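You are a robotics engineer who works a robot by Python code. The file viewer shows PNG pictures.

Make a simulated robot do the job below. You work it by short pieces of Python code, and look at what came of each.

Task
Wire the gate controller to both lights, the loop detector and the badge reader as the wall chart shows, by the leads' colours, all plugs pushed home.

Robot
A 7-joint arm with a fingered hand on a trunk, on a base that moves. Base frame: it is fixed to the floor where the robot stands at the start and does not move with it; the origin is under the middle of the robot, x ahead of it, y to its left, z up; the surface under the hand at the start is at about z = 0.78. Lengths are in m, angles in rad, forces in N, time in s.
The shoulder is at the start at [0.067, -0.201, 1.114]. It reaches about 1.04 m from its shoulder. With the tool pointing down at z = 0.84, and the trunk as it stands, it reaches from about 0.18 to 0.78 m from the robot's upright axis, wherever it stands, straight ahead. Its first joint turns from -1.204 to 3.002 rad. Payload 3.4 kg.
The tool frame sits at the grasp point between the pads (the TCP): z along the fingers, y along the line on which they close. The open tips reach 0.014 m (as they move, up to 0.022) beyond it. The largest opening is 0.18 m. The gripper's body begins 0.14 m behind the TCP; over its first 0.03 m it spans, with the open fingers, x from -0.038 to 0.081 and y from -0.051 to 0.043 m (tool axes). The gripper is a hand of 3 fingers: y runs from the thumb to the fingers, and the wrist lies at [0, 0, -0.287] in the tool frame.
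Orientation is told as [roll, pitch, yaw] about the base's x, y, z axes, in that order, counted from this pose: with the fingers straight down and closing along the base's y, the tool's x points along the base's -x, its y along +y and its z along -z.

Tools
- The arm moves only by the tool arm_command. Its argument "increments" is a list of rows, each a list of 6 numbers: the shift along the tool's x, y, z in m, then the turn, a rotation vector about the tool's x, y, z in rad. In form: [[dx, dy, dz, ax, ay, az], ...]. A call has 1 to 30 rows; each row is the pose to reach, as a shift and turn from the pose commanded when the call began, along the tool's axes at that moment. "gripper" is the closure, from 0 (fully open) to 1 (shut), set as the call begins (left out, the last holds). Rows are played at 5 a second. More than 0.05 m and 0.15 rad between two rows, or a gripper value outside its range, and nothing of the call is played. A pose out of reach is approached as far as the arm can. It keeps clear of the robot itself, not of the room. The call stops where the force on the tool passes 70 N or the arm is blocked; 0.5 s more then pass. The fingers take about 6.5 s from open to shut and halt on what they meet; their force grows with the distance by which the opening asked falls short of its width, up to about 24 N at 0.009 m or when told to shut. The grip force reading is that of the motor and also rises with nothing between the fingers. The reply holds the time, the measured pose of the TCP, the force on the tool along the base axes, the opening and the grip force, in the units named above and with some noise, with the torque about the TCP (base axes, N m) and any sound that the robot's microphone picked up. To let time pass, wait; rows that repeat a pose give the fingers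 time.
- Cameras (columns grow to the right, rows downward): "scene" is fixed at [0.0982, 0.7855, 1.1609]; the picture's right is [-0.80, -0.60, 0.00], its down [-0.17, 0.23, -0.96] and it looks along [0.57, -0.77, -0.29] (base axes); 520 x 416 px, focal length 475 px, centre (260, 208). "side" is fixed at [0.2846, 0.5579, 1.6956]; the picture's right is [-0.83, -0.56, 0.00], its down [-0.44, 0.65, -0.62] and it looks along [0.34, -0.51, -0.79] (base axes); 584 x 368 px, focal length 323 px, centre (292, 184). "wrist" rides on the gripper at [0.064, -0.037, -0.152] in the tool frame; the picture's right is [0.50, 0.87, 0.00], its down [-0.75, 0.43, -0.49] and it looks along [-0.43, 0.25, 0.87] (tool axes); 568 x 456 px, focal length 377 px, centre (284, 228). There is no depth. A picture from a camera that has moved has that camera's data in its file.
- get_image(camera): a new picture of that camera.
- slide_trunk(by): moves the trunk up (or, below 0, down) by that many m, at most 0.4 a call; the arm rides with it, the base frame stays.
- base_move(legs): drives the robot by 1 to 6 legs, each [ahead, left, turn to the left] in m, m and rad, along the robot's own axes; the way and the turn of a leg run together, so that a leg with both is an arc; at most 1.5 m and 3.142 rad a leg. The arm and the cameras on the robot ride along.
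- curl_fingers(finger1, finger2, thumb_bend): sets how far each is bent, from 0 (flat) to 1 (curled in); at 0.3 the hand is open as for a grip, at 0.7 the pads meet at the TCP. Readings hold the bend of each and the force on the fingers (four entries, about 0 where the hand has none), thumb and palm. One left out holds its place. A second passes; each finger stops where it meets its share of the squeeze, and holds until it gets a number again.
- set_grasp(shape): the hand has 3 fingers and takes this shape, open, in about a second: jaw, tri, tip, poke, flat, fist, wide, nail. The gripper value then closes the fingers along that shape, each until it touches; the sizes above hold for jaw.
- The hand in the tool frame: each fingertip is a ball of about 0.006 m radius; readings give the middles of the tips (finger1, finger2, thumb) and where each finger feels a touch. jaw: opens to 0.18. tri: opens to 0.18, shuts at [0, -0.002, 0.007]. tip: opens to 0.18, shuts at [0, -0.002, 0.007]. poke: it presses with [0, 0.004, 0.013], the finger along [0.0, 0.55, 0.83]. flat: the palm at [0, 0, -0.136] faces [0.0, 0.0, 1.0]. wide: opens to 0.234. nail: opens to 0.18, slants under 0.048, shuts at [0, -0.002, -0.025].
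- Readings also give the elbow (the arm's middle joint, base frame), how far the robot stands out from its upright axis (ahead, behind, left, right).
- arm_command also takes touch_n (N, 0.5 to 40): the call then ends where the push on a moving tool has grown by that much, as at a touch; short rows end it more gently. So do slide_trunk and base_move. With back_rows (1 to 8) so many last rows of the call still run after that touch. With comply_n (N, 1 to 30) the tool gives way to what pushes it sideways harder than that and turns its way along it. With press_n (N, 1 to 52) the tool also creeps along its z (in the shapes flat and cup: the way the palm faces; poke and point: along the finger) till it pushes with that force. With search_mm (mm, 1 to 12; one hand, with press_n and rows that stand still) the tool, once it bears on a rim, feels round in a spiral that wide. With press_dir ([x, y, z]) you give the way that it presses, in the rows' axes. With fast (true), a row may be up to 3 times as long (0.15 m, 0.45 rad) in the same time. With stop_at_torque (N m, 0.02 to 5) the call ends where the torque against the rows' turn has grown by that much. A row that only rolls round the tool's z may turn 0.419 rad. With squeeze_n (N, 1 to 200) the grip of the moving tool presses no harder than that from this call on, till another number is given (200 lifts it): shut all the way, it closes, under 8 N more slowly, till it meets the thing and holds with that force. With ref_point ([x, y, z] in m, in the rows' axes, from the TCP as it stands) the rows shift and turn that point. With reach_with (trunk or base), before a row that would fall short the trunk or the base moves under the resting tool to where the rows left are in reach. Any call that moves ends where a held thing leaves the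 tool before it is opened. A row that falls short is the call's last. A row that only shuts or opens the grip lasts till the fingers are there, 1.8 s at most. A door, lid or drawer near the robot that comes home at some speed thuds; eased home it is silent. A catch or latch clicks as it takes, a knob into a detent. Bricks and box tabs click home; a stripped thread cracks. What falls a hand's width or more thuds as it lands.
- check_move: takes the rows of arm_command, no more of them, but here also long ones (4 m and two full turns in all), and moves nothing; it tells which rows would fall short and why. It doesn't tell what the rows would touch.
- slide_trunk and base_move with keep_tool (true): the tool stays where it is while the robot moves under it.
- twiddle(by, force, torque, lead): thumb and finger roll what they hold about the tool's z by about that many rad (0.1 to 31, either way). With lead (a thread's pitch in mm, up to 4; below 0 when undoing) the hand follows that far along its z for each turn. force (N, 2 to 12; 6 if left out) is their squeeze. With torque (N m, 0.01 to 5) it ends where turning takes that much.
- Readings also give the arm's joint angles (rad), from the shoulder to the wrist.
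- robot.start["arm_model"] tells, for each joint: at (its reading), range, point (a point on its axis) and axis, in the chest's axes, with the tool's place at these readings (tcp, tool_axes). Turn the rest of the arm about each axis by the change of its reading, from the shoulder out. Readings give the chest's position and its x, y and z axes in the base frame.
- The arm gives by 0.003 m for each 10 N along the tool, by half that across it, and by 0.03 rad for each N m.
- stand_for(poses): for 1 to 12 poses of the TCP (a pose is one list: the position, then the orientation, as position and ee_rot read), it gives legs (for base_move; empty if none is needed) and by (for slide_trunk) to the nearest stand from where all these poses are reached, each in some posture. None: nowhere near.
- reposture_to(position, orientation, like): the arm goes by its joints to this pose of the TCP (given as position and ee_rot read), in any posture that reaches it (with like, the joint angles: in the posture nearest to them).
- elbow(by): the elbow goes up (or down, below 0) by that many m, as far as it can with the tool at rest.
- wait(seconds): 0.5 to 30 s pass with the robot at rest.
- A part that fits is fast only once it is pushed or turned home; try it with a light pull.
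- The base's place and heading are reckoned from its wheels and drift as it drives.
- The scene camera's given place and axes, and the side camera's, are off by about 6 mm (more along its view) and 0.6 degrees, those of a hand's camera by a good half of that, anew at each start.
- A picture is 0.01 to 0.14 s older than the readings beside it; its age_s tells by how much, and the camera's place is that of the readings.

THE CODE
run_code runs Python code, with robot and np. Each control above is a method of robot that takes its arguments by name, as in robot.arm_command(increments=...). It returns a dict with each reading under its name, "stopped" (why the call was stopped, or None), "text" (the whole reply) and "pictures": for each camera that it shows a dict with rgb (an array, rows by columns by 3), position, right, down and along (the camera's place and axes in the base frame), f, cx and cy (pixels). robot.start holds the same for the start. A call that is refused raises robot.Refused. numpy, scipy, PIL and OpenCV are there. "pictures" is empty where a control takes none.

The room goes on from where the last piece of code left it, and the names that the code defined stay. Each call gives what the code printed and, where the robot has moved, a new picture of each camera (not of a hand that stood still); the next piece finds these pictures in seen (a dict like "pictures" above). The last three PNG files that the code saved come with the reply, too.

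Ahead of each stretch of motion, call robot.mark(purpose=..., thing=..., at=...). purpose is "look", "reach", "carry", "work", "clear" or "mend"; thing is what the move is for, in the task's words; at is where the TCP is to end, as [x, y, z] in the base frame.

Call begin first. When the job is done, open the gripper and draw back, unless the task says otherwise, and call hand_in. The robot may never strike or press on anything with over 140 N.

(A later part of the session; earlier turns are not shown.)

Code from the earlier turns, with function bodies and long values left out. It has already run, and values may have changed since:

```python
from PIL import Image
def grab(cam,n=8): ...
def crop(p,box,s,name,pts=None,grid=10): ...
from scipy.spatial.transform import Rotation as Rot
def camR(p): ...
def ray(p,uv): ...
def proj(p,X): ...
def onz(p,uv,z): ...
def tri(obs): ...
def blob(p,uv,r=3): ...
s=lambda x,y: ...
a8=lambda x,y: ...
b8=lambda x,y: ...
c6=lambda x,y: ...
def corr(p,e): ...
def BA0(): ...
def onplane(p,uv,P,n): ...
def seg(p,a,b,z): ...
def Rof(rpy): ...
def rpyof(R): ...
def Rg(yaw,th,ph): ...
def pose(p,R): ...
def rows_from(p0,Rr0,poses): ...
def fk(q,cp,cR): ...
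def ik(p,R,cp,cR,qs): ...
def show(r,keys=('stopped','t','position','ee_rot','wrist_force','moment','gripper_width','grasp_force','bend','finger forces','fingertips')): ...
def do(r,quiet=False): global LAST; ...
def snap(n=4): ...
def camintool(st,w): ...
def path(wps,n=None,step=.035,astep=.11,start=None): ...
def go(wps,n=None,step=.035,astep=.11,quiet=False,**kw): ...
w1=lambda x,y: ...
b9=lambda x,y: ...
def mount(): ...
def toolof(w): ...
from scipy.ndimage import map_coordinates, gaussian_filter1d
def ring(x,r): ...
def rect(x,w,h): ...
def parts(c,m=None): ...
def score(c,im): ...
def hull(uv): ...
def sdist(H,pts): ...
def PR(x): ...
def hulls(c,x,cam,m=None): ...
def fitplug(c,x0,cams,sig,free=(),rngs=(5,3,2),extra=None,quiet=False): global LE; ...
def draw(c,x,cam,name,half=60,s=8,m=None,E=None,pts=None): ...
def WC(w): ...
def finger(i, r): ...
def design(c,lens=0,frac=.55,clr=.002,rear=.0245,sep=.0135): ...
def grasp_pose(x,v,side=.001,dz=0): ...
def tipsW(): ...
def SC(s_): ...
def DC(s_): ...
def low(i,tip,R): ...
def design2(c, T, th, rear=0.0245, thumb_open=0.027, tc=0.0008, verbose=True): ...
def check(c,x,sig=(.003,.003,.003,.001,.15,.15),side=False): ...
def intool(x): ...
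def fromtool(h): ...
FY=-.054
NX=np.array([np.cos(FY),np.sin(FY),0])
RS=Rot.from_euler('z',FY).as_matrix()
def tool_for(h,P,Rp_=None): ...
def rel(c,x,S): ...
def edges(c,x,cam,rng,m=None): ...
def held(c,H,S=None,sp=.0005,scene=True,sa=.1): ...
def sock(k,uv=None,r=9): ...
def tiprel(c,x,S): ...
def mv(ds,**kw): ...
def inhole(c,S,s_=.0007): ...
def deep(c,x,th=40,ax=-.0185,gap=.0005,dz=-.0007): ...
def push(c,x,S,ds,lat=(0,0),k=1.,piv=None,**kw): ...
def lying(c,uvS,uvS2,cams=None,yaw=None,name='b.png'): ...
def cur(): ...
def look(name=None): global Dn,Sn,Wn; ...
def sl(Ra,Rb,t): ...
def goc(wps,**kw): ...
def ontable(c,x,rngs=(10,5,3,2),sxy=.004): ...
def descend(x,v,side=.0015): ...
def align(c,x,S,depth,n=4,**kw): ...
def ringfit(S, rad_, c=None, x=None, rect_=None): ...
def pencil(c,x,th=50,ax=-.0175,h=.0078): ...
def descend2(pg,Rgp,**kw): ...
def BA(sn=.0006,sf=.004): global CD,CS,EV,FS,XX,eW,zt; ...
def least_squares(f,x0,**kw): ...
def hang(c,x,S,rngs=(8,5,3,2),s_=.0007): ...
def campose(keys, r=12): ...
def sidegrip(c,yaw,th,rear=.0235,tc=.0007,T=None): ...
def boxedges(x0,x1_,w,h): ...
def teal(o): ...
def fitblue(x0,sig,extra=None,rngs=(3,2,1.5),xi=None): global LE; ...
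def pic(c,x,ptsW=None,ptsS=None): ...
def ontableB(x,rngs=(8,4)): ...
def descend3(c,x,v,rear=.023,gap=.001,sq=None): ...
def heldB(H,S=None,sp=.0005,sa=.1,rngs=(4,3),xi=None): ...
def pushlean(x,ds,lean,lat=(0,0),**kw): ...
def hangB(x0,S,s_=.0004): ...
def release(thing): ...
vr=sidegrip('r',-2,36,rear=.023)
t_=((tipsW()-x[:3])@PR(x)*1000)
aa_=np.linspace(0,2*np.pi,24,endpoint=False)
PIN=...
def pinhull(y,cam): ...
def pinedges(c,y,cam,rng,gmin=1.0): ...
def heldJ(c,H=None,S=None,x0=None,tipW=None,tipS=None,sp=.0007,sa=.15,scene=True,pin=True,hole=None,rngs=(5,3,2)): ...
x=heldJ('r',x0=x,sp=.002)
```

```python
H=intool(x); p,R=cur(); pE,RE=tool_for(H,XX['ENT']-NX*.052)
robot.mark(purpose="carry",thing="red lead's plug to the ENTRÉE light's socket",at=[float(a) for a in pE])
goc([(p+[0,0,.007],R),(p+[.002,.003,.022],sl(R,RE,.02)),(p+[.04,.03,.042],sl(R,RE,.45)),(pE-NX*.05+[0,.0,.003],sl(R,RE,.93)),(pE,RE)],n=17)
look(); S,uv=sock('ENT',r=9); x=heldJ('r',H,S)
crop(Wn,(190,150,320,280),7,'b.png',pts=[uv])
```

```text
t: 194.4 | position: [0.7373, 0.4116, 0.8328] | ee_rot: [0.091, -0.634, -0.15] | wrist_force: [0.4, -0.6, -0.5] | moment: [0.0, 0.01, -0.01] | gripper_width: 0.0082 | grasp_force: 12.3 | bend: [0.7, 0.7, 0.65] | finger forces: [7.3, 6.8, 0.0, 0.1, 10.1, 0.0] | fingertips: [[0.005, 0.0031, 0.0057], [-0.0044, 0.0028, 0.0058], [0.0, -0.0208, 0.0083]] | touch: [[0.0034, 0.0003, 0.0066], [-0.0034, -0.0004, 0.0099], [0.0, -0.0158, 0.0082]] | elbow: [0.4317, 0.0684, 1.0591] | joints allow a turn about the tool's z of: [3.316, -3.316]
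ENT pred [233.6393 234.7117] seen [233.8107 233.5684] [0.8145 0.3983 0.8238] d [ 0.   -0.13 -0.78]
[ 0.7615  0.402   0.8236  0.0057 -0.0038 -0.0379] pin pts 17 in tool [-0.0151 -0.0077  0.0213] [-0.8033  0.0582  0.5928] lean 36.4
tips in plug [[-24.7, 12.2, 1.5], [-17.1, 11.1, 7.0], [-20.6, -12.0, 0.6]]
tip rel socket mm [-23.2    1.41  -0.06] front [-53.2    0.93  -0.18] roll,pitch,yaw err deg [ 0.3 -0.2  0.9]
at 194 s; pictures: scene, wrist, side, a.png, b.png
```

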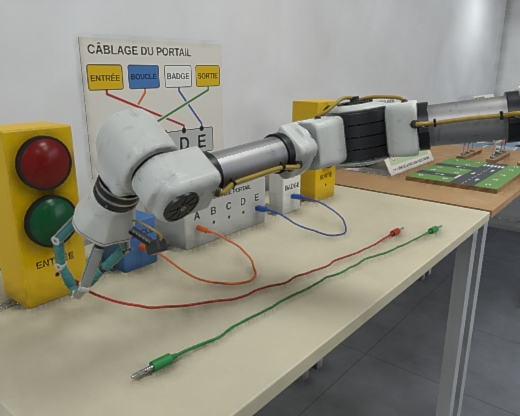

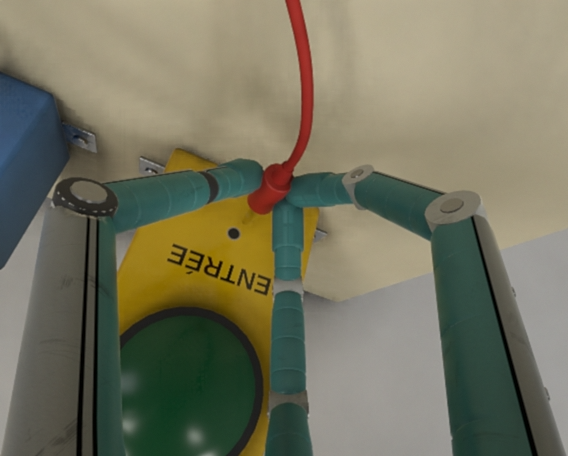

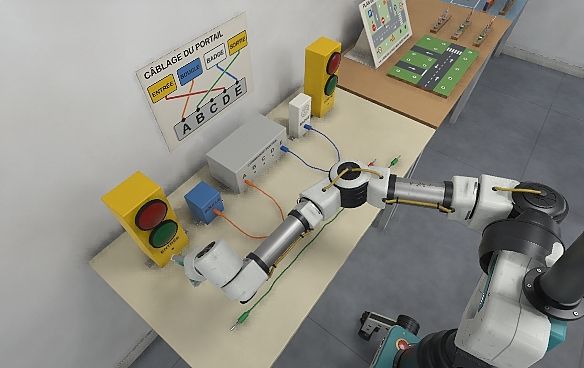

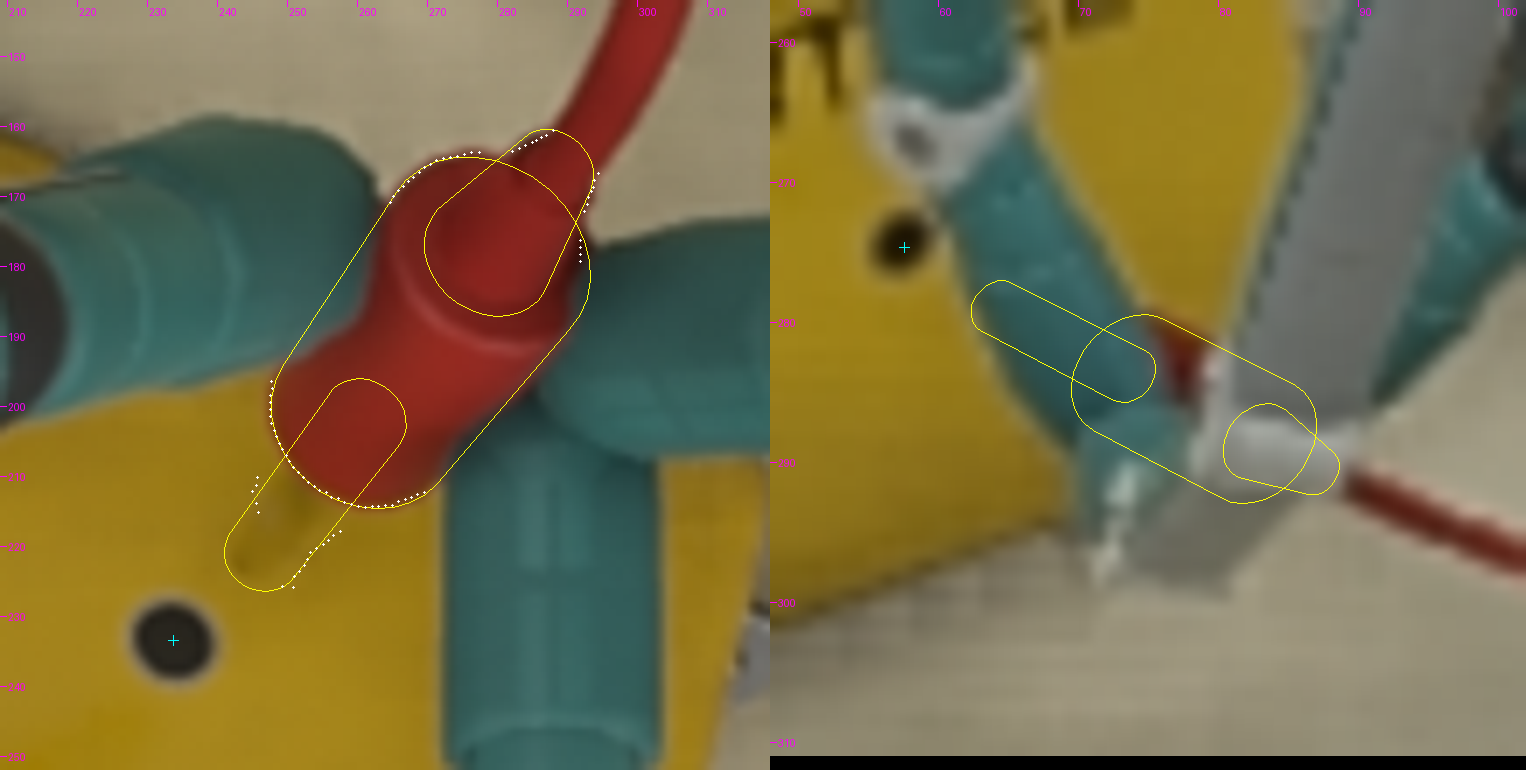

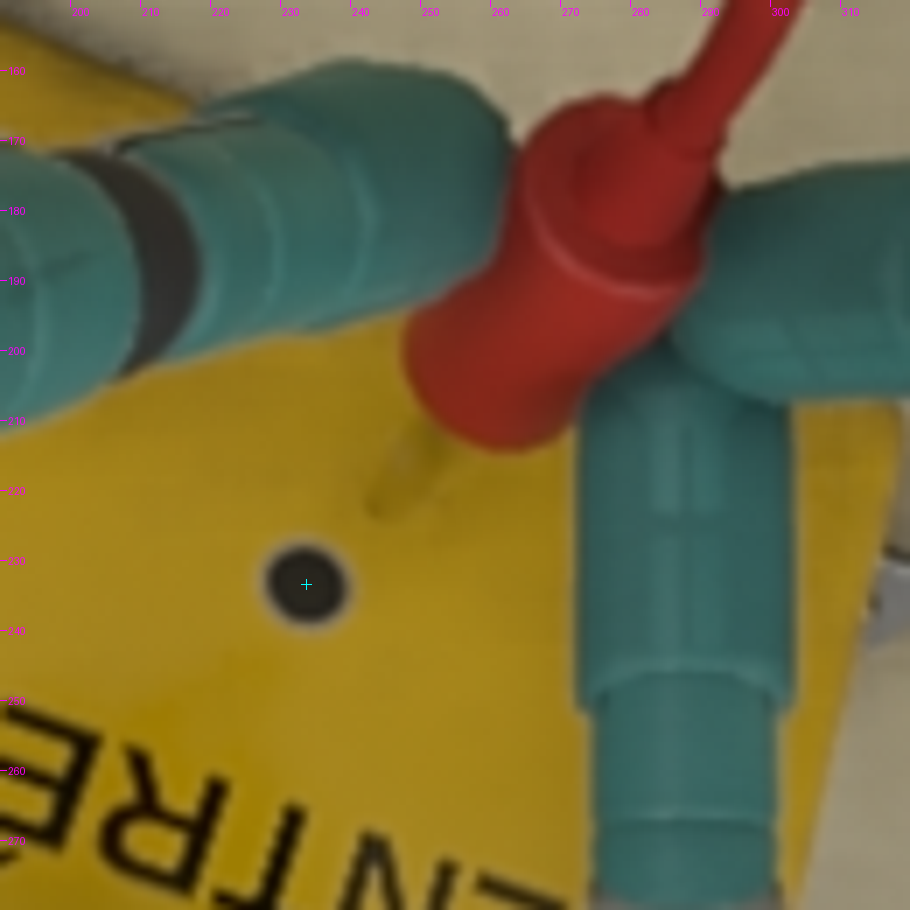

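```python
x=heldJ('r',H,S,tipW=(246.2,219.9),scene=False); H=intool(x)
robot.mark(purpose="work",thing="push the red plug into the ENTRÉE light's socket",at=[float(a) for a in tool_for(H,S)[0]])
align('r',x,S,-.004,n=3)
look(); x=heldJ('r',H,S,tipW=(246.2,219.9),scene=False); S=ringfit(S,.0037,'r',x); rel('r',x,S)
crop(Wn,(215,190,275,250),14,'b.png',pts=[proj(WC(Wn),S)])
```

```text
[ 0.7616  0.4018  0.8235  0.0057 -0.0105 -0.0528] pin pts 0 in tool [-0.0151 -0.0079  0.0215] [-0.8085  0.0438  0.5869] lean 35.9
tips in plug [[-25.1, 12.0, 1.8], [-17.4, 11.0, 7.2], [-20.5, -12.1, 0.9]]
tip rel socket mm [-23.03   0.75   0.02] front [-53.03   0.71  -0.29] roll,pitch,yaw err deg [ 0.3 -0.6  0.1]
t: 195.5 | position: [0.7572, 0.409, 0.8323] | ee_rot: [0.082, -0.625, -0.147] | wrist_force: [-0.7, -0.7, -0.5] | moment: [-0.02, 0.05, 0.04] | gripper_width: 0.0082 | grasp_force: 11.6 | bend: [0.7, 0.7, 0.65] | finger forces: [7.3, 6.8, 0.0, 0.0, 10.1, 0.0] | fingertips: [[0.005, 0.0031, 0.0057], [-0.0044, 0.0028, 0.0058], [0.0, -0.0208, 0.0083]] | touch: [[0.0027, -0.0001, 0.0057], [-0.0039, 0.0006, 0.01], [0.0, -0.0168, 0.0086]] | elbow: [0.4304, 0.0806, 1.0626] | joints allow a turn about the tool's z of: [3.316, -3.142]
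[ 0.782   0.3999  0.8236 -0.0005 -0.004  -0.0533] pin pts 0 in tool [-0.0151 -0.008   0.0215] [-0.8093  0.0454  0.5856] lean 35.8
tips in plug [[-25.0, 12.1, 1.8], [-17.4, 11.1, 7.2], [-20.5, -12.0, 1.0]]
tip rel socket mm [-2.53 -0.09 -0.05] front [-32.53  -0.11  -0.17] roll,pitch,yaw err deg [-0.  -0.2  0. ]
ring n 21 rms 0.1286705744461384 mean 0.03609462683820936 [0.8145 0.3981 0.8241]
tip rel socket mm [-2.53  0.07 -0.28] front [-32.53   0.05  -0.4 ] roll,pitch,yaw err deg [-0.  -0.2  0. ]
at 196 s; pictures: scene, wrist, side, a.png, b.png
```

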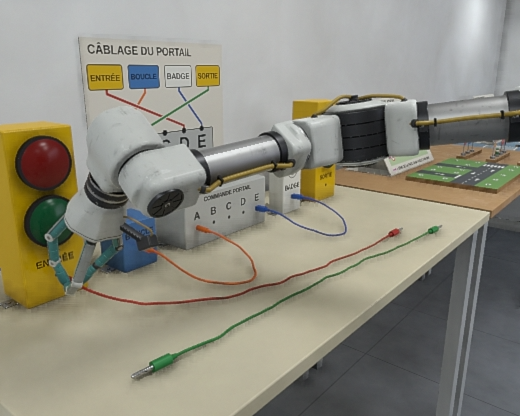

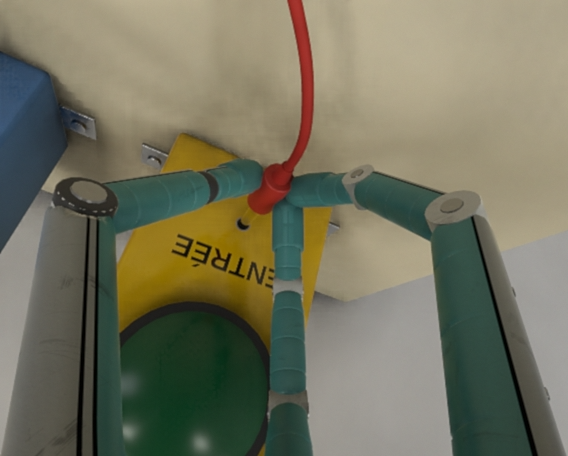

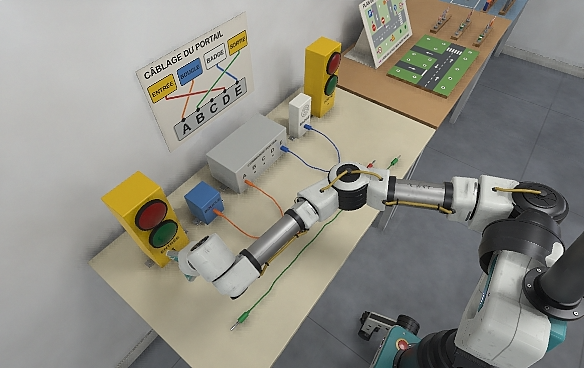

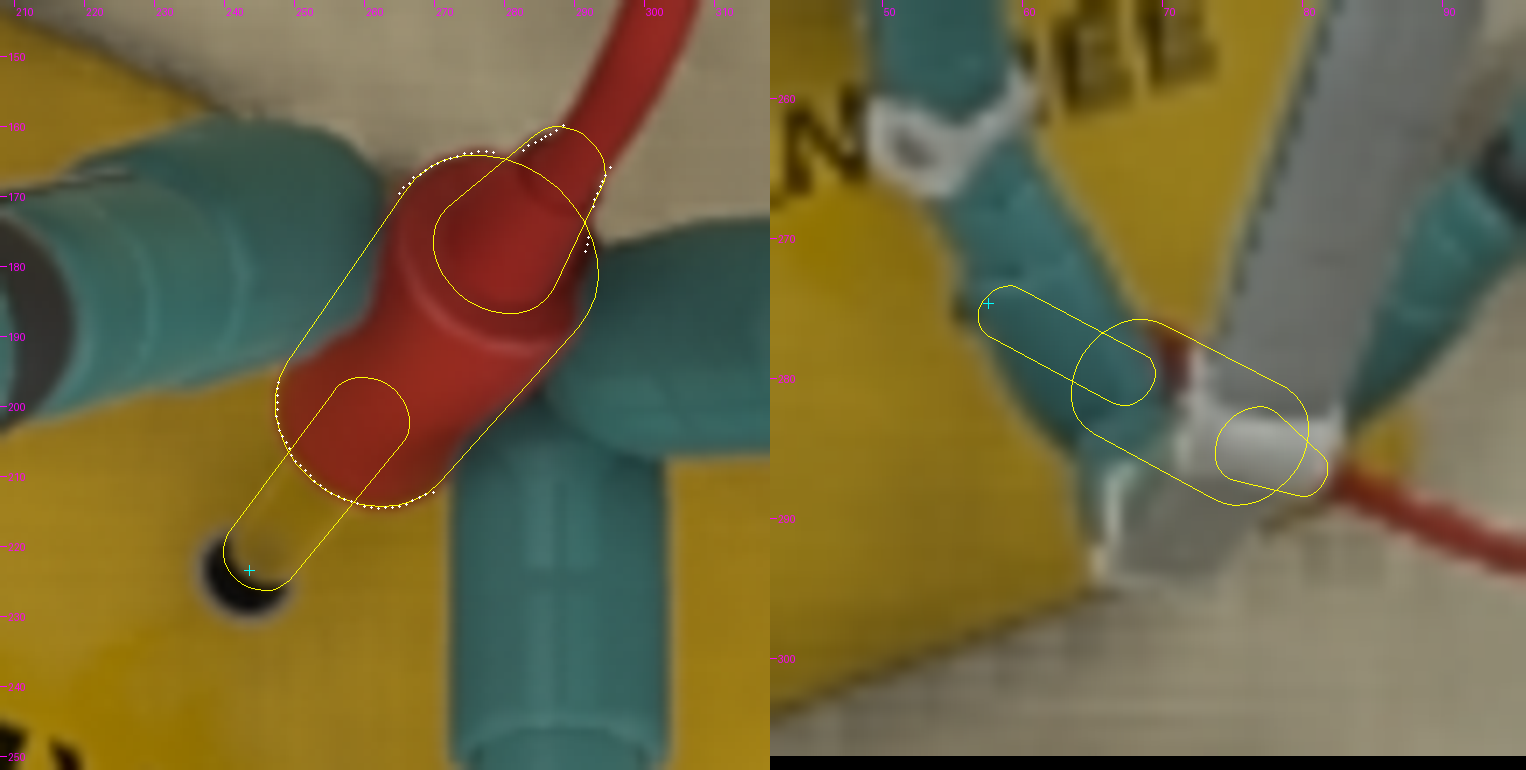

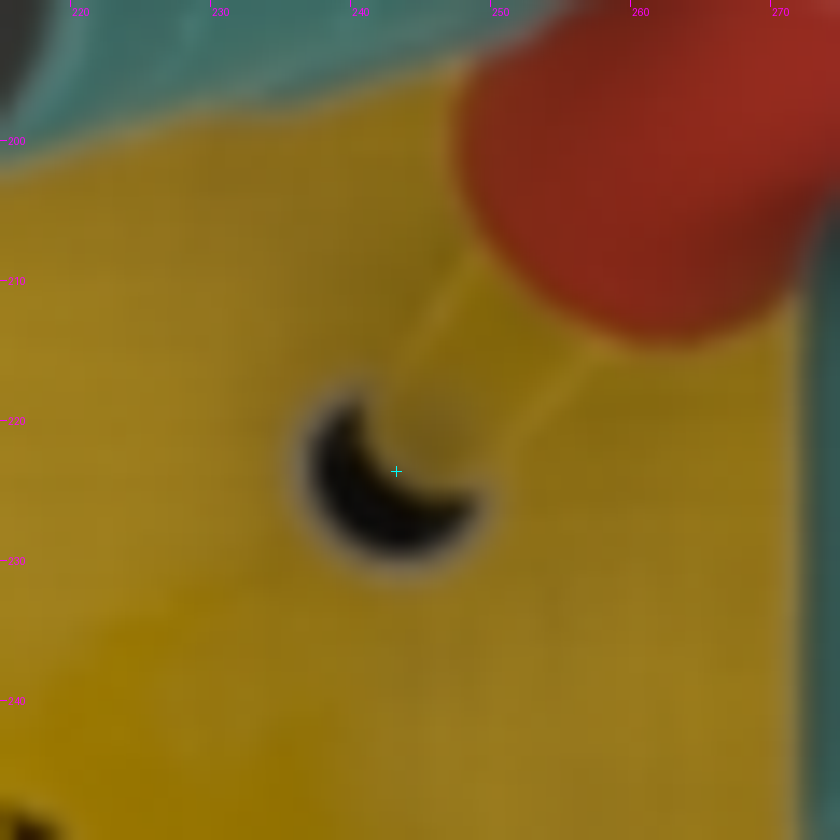

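```python
H=intool(x); push('r',x,S,[1.2,2.4,3.6,5,6.5,8,10,12,14,16,18,20,22],lat=(0,.25),k=0,touch_n=5)
look(); x=heldJ('r',H,S,pin=False,scene=False,hole=.001)
crop(Wn,(215,190,275,250),14,'b.png',pts=[proj(WC(Wn),S)]); crop(Sn,(0,170,160,320),6,'c.png')
```

```text
t: 198.6 | position: [0.7789, 0.4089, 0.8331] | ee_rot: [0.083, -0.621, -0.146] | wrist_force: [-4.0, 0.5, 0.3] | moment: [0.0, -0.02, -0.06] | gripper_width: 0.0082 | grasp_force: 12.1 | bend: [0.7, 0.71, 0.64] | finger forces: [7.7, 6.8, 0.0, 0.1, 10.6, 0.0] | fingertips: [[0.0049, 0.0022, 0.0056], [-0.0048, 0.0024, 0.0058], [0.0, -0.0208, 0.0083]] | touch: [[0.0044, -0.0005, 0.0058], [-0.0033, -0.002, 0.0101], [-0.0001, -0.0172, 0.0086]] | elbow: [0.4278, 0.0894, 1.0619] | joints allow a turn about the tool's z of: [3.316, -3.142]
moved mm [21.36  0.19 -0.21] first row [0.   0.   0.25]
[ 0.8031  0.3987  0.8238  0.0012 -0.0511 -0.0548] pin pts 0 in tool [-0.0152 -0.0083  0.0209] [-0.838   0.0459  0.5437] lean 32.9
tips in plug [[-24.7, 11.5, 2.6], [-16.5, 10.9, 7.7], [-20.2, -11.7, 1.5]]
tip rel socket mm [18.49 -0.05  1.32] front [-11.47  -0.03  -0.21] roll,pitch,yaw err deg [ 0.1 -2.9 -0. ]
at 199 s; pictures: scene, wrist, side, a.png, b.png, c.png
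```

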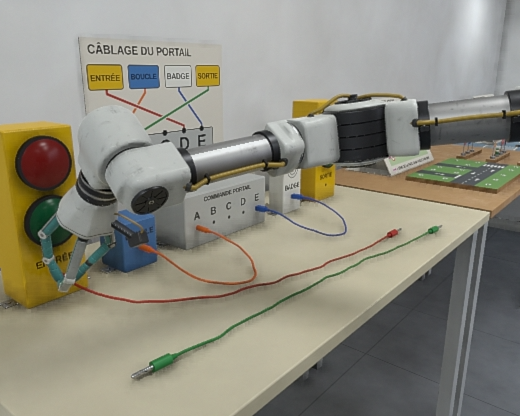

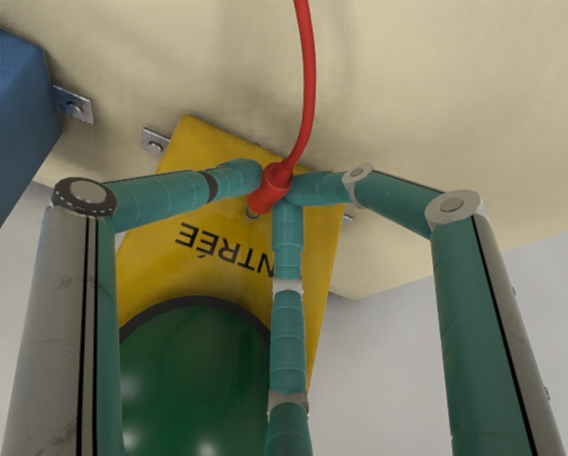

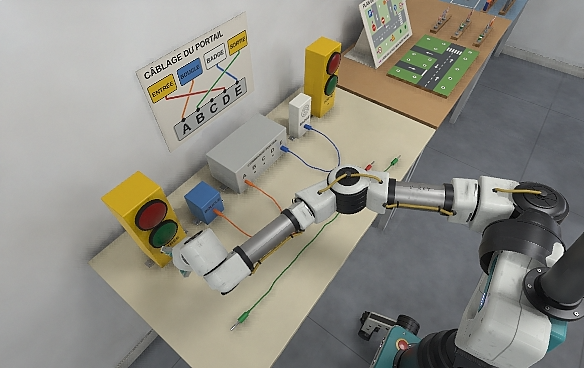

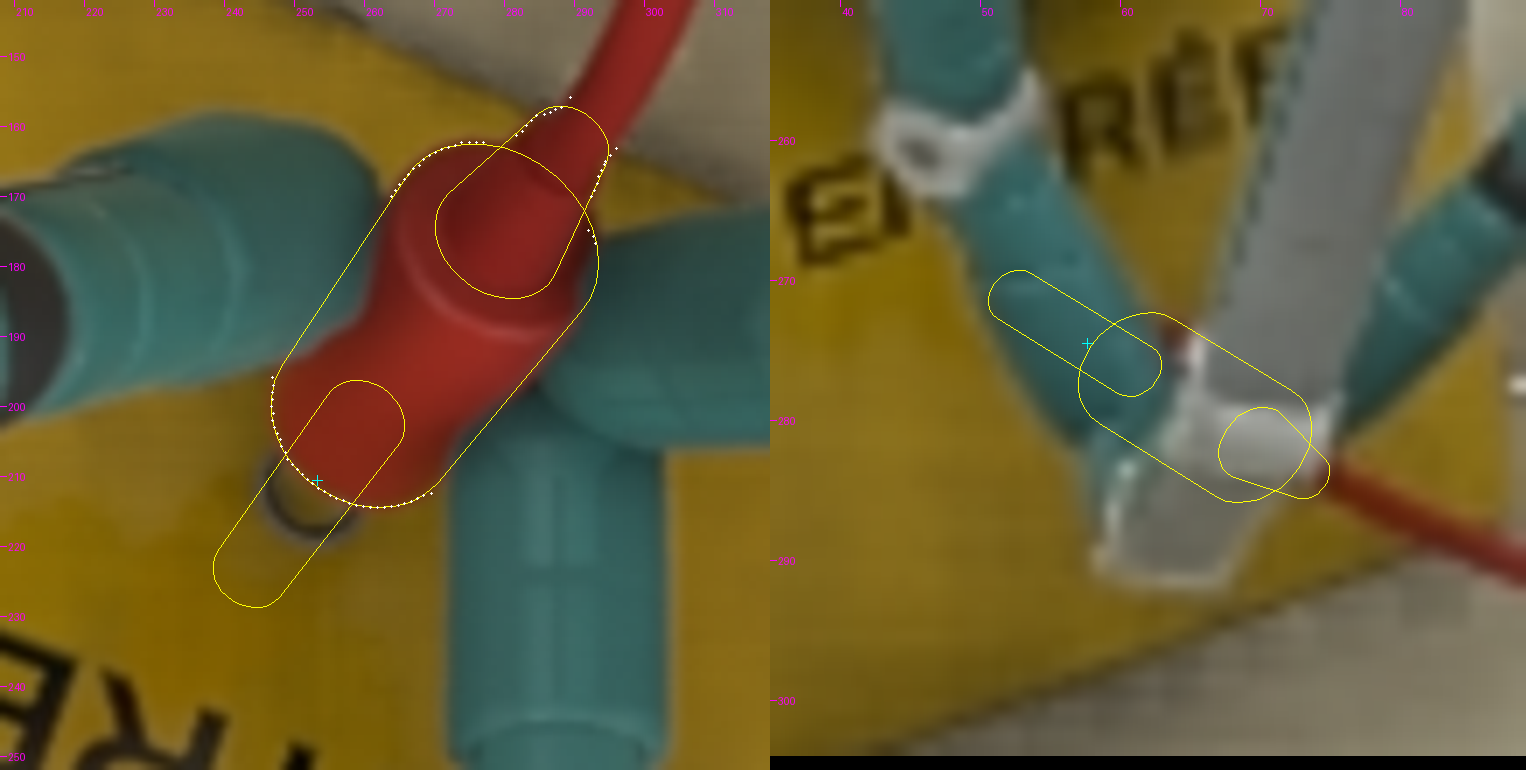

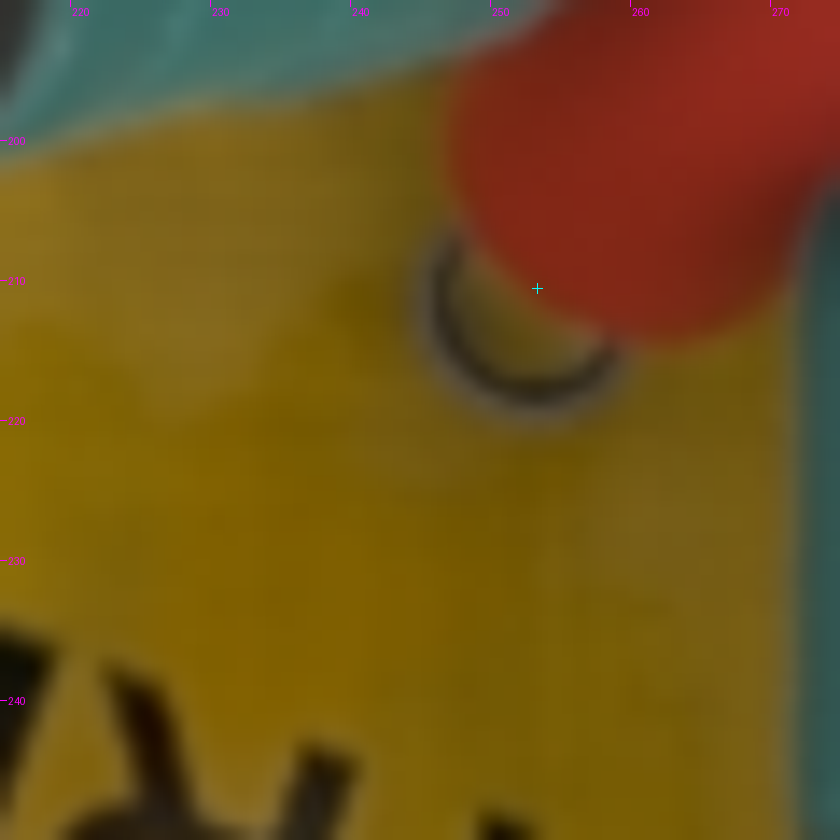

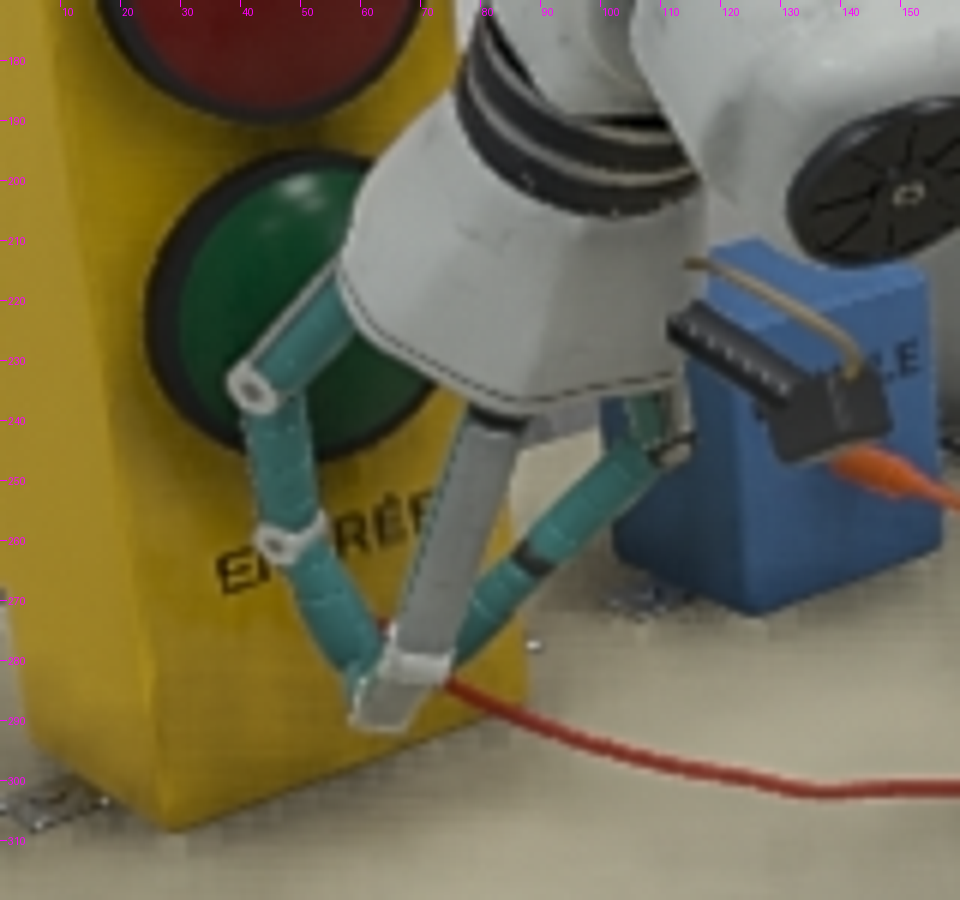

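```python
do(robot.curl_fingers(finger1=.705,finger2=.705,thumb_bend=.61))
look(); x=heldJ('r',x0=x,S=S,pin=False,scene=False,hole=.0006,sp=.0015)
G=x[:3]-PR(x)[:,0]*.019; xn=np.r_[G+NX*.019,0,0,FY]
pd_,Rd_=deep('r',xn,th=42,ax=-.0195,gap=.0006,dz=-.0002); print(((pd_-cur()[0])@RS*1000).round(1),np.degrees(Rot.from_matrix(Rd_@cur()[1].T).as_rotvec()))
print(robot.check_move(increments=rows_from(*cur(),[(pd_,Rd_),(pd_+NX*.025,Rd_)]))['text'])
```

```text
t: 199.5 | position: [0.78, 0.4096, 0.8329] | ee_rot: [0.085, -0.622, -0.145] | wrist_force: [0.7, -0.5, -0.4] | mean force: [-0.99, 0.0, 0.26] | moment: [0.0, 0.01, -0.01] | gripper_width: 0.0165 | grasp_force: 0.0 | bend: [0.69, 0.7, 0.61] | finger forces: [0.1, 0.0, 0.0, 0.0, 0.0, 0.0] | fingertips: [[0.0061, 0.0037, 0.0082], [-0.0056, 0.0037, 0.0071], [-0.0006, -0.0272, 0.0072]] | elbow: [0.4278, 0.0894, 1.0619]
[ 0.8017  0.399   0.8241  0.0012 -0.0561 -0.0472] pin pts 0 in tool [-0.0141 -0.0085  0.0195] [-0.8401  0.0529  0.5398] lean 32.7
tips in plug [[-22.4, 13.5, -0.5], [-13.2, 12.5, 6.7], [-19.0, -17.8, 1.9]]
tip rel socket mm [17.1   0.4   1.71] front [-12.86   0.2    0.02] roll,pitch,yaw err deg [ 0.1 -3.2  0.4]
[-1.7  1.5 -4.2] [-4.3511 -5.9457  2.2234]
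every row is in reach
fingertips at the last pose, as now bent (base frame): [[0.804, 0.412, 0.819], [0.812, 0.412, 0.827], [0.806, 0.381, 0.823]]
at 200 s; pictures: scene, wrist, side, a.png
```

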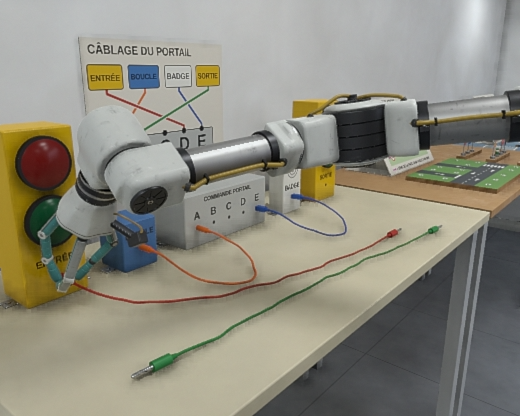

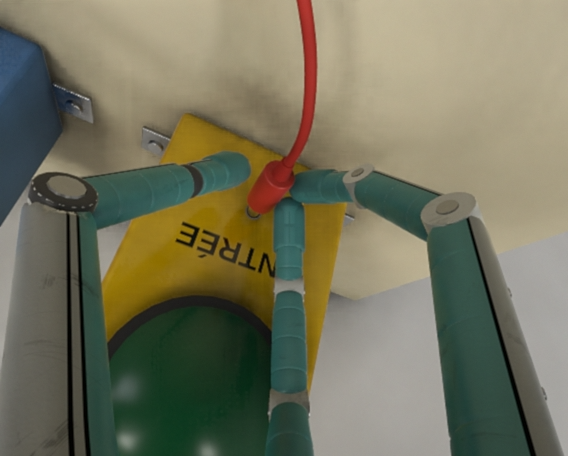

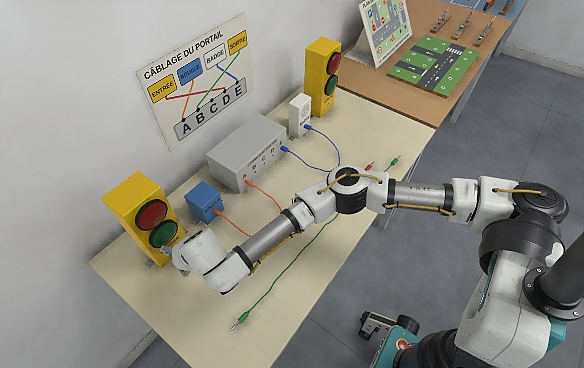

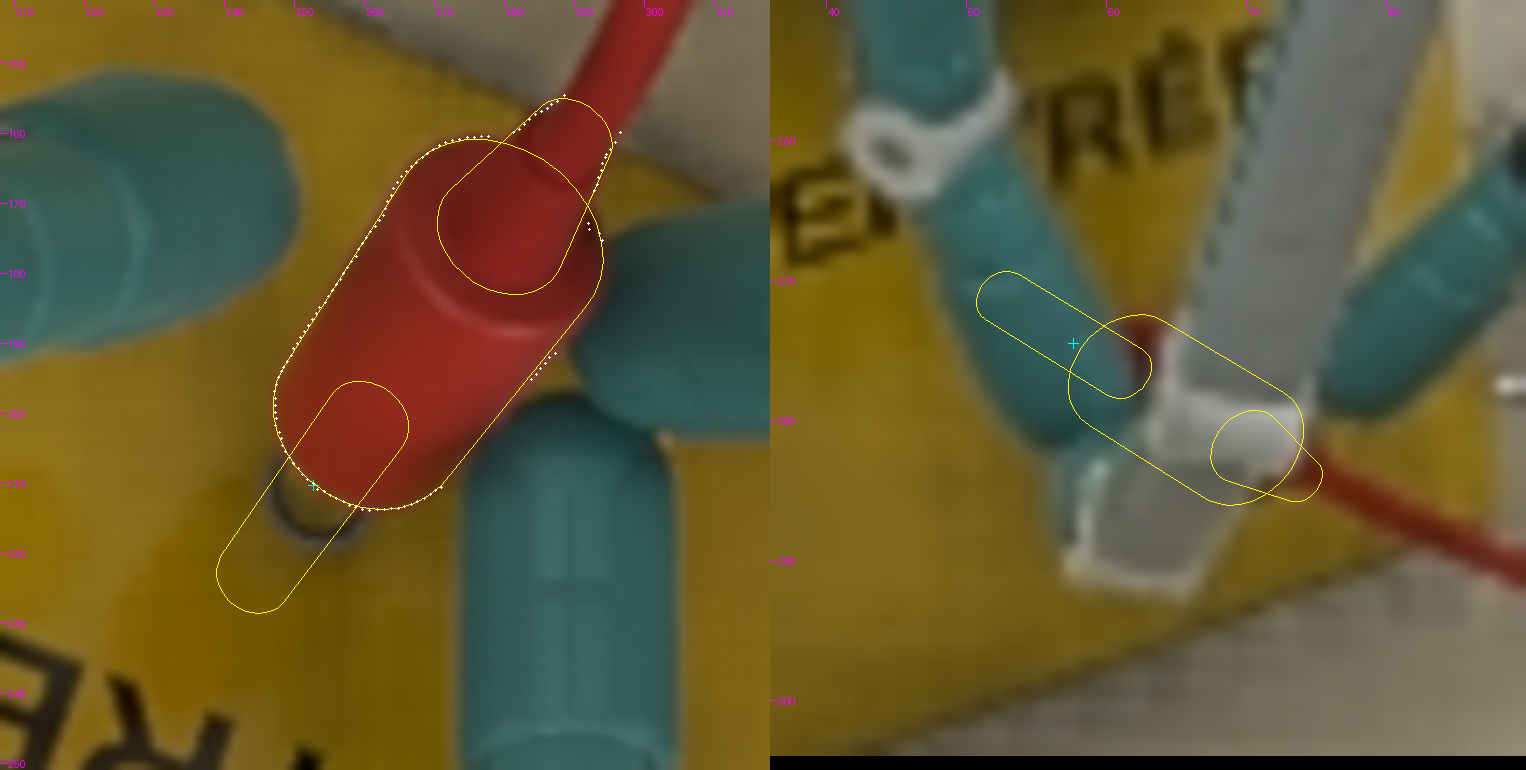

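```python
go([(pd_+NX*.0007,Rd_)],n=3,squeeze_n=20)
do(robot.curl_fingers(finger1=.73,finger2=.725,thumb_bend=.78))
look(); S=ringfit(S,.0037,None) if False else S; x=heldJ('r',x0=x,S=S,pin=False,scene=False,hole=.0008,sp=.0015)
crop(Wn,(215,190,275,250),14,'b.png',pts=[proj(WC(Wn),S)])
```

```text
t: 200.6 | position: [0.7776, 0.4108, 0.8281] | ee_rot: [0.006, -0.732, -0.054] | wrist_force: [-0.1, -0.2, -0.3] | moment: [0.0, 0.0, -0.01] | gripper_width: 0.0164 | grasp_force: 0.1 | bend: [0.69, 0.7, 0.61] | finger forces: [0.0, 0.0, 0.1, 0.0, 0.0, 0.0] | fingertips: [[0.0057, 0.0039, 0.0094], [-0.0062, 0.0022, 0.0072], [-0.0006, -0.0272, 0.0072]] | elbow: [0.4262, 0.0863, 1.057] | joints allow a turn about the tool's z of: [3.491, -3.142]
t: 201.8 | position: [0.78, 0.4101, 0.8261] | ee_rot: [0.004, -0.733, -0.056] | wrist_force: [0.7, -2.4, 0.0] | mean force: [0.38, -1.86, -0.32] | moment: [-0.04, 0.02, 0.0] | gripper_width: 0.0069 | grasp_force: 16.3 | bend: [0.71, 0.7, 0.64] | finger forces: [8.1, 11.3, 0.1, 0.0, 13.4, 0.1] | fingertips: [[0.0036, 0.0027, 0.0055], [-0.0046, 0.0037, 0.0046], [0.0, -0.0176, 0.0063]] | touch: [[0.001, 0.0005, 0.0039], [-0.0034, 0.0013, 0.0052], [-0.001, -0.0149, 0.0048]] | elbow: [0.4262, 0.0863, 1.057]
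[ 0.8017  0.4001  0.8245  0.0012 -0.0015 -0.0905] pin pts 0 in tool [-0.0152 -0.0085  0.0165] [-0.7438 -0.0374  0.6674] lean 41.9
tips in plug [[-21.7, 10.4, -4.3], [-16.3, 11.6, 1.8], [-17.8, -9.8, -2.6]]
tip rel socket mm [17.08  0.21  0.48] front [-12.9    1.3    0.43] roll,pitch,yaw err deg [ 0.1 -0.1 -2.1]
at 202 s; pictures: scene, wrist, side, a.png, b.png
```

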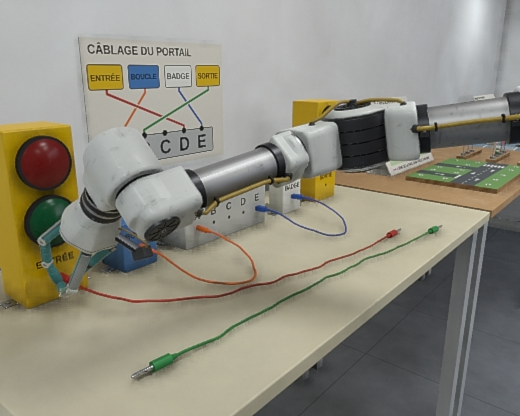

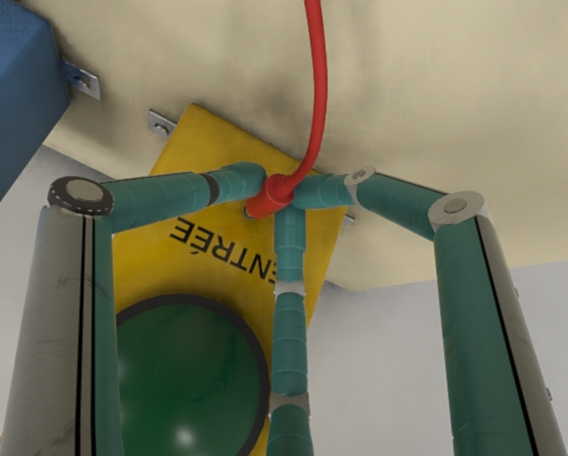

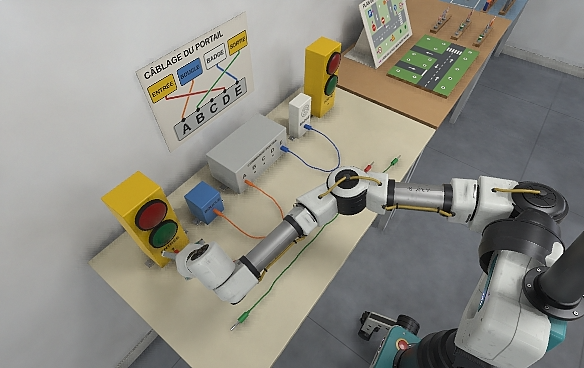

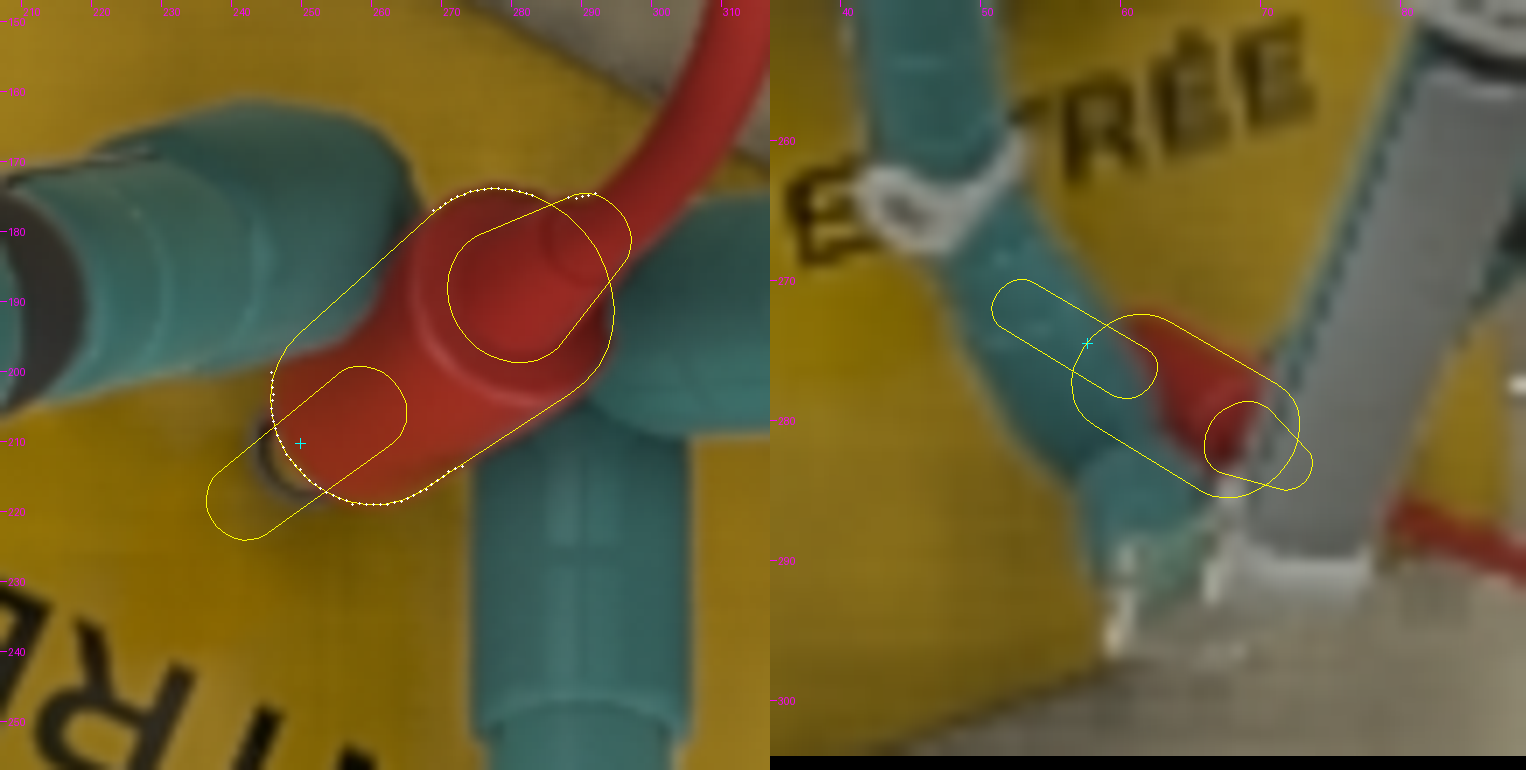

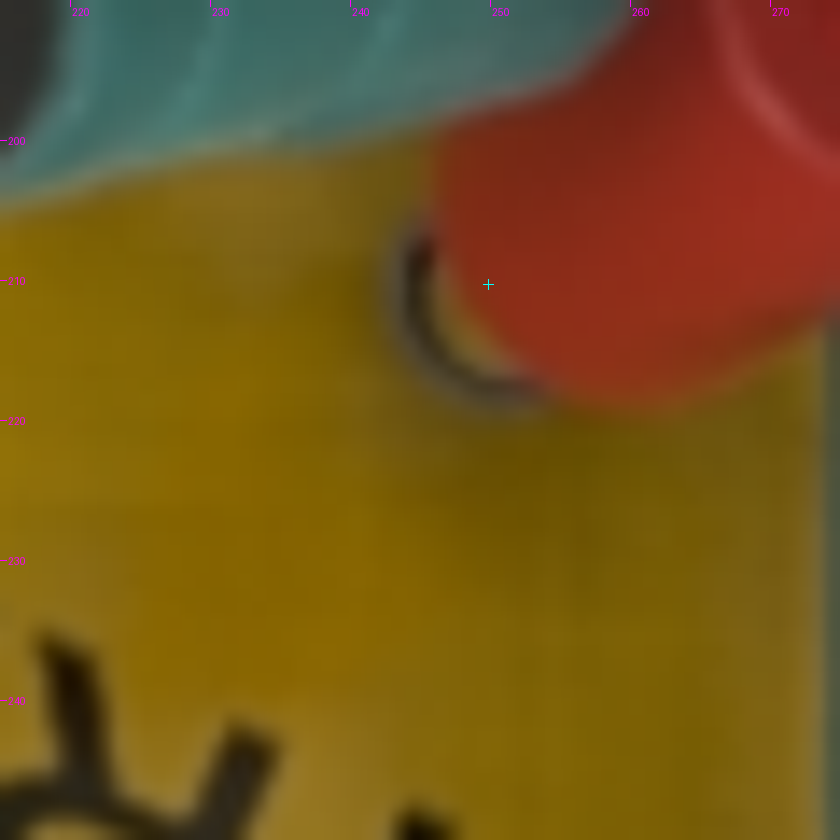

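```python
H=intool(x); S=S+RS@[0,.0004,.0005]; mv([[d_,-1.4,.06*d_] for d_ in (1,3,5,7,9,11,13,15)],touch_n=14)
look(); x=heldJ('r',H,S=S,pin=False,scene=False,hole=.0008,sp=.0015)
crop(Sn,(0,170,160,320),6,'c.png')
```

```text
t: 204.1 | position: [0.7838, 0.4099, 0.8265] | ee_rot: [0.007, -0.722, -0.058] | wrist_force: [-2.9, -2.4, -0.5] | moment: [-0.02, 0.02, -0.06] | gripper_width: 0.0071 | grasp_force: 13.1 | bend: [0.7, 0.71, 0.63] | finger forces: [0.0, 12.1, 0.0, 0.0, 13.3, 0.1] | fingertips: [[0.0048, 0.0016, 0.0046], [-0.003, 0.0018, 0.0046], [0.0007, -0.0197, 0.0058]] | touch: [-, [-0.0021, -0.0002, 0.0048], [-0.0006, -0.016, 0.005]] | elbow: [0.4258, 0.0901, 1.0518] | joints allow a turn about the tool's z of: [3.491, -3.142] | stopped in row 8: the force on the tool changed by as much as was asked; the commanded pose now lies on the row's line, as far along as the tool got
moved mm [3.42 0.5  0.99] rot deg [ 0.17  0.64 -0.09]
[ 0.8039  0.3995  0.825   0.0032 -0.0057 -0.076 ] pin pts 0 in tool [-0.0142 -0.0094  0.0159] [-0.7544 -0.0212  0.6561] lean 41.0
tips in plug [[-22.0, 10.5, -3.9], [-16.1, 10.8, 1.2], [-17.6, -10.7, -2.2]]
tip rel socket mm [19.33 -0.2   0.64] front [-10.66   0.46   0.47] roll,pitch,yaw err deg [ 0.2 -0.3 -1.3]
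at 204 s; pictures: scene, wrist, side, a.png, c.png
```

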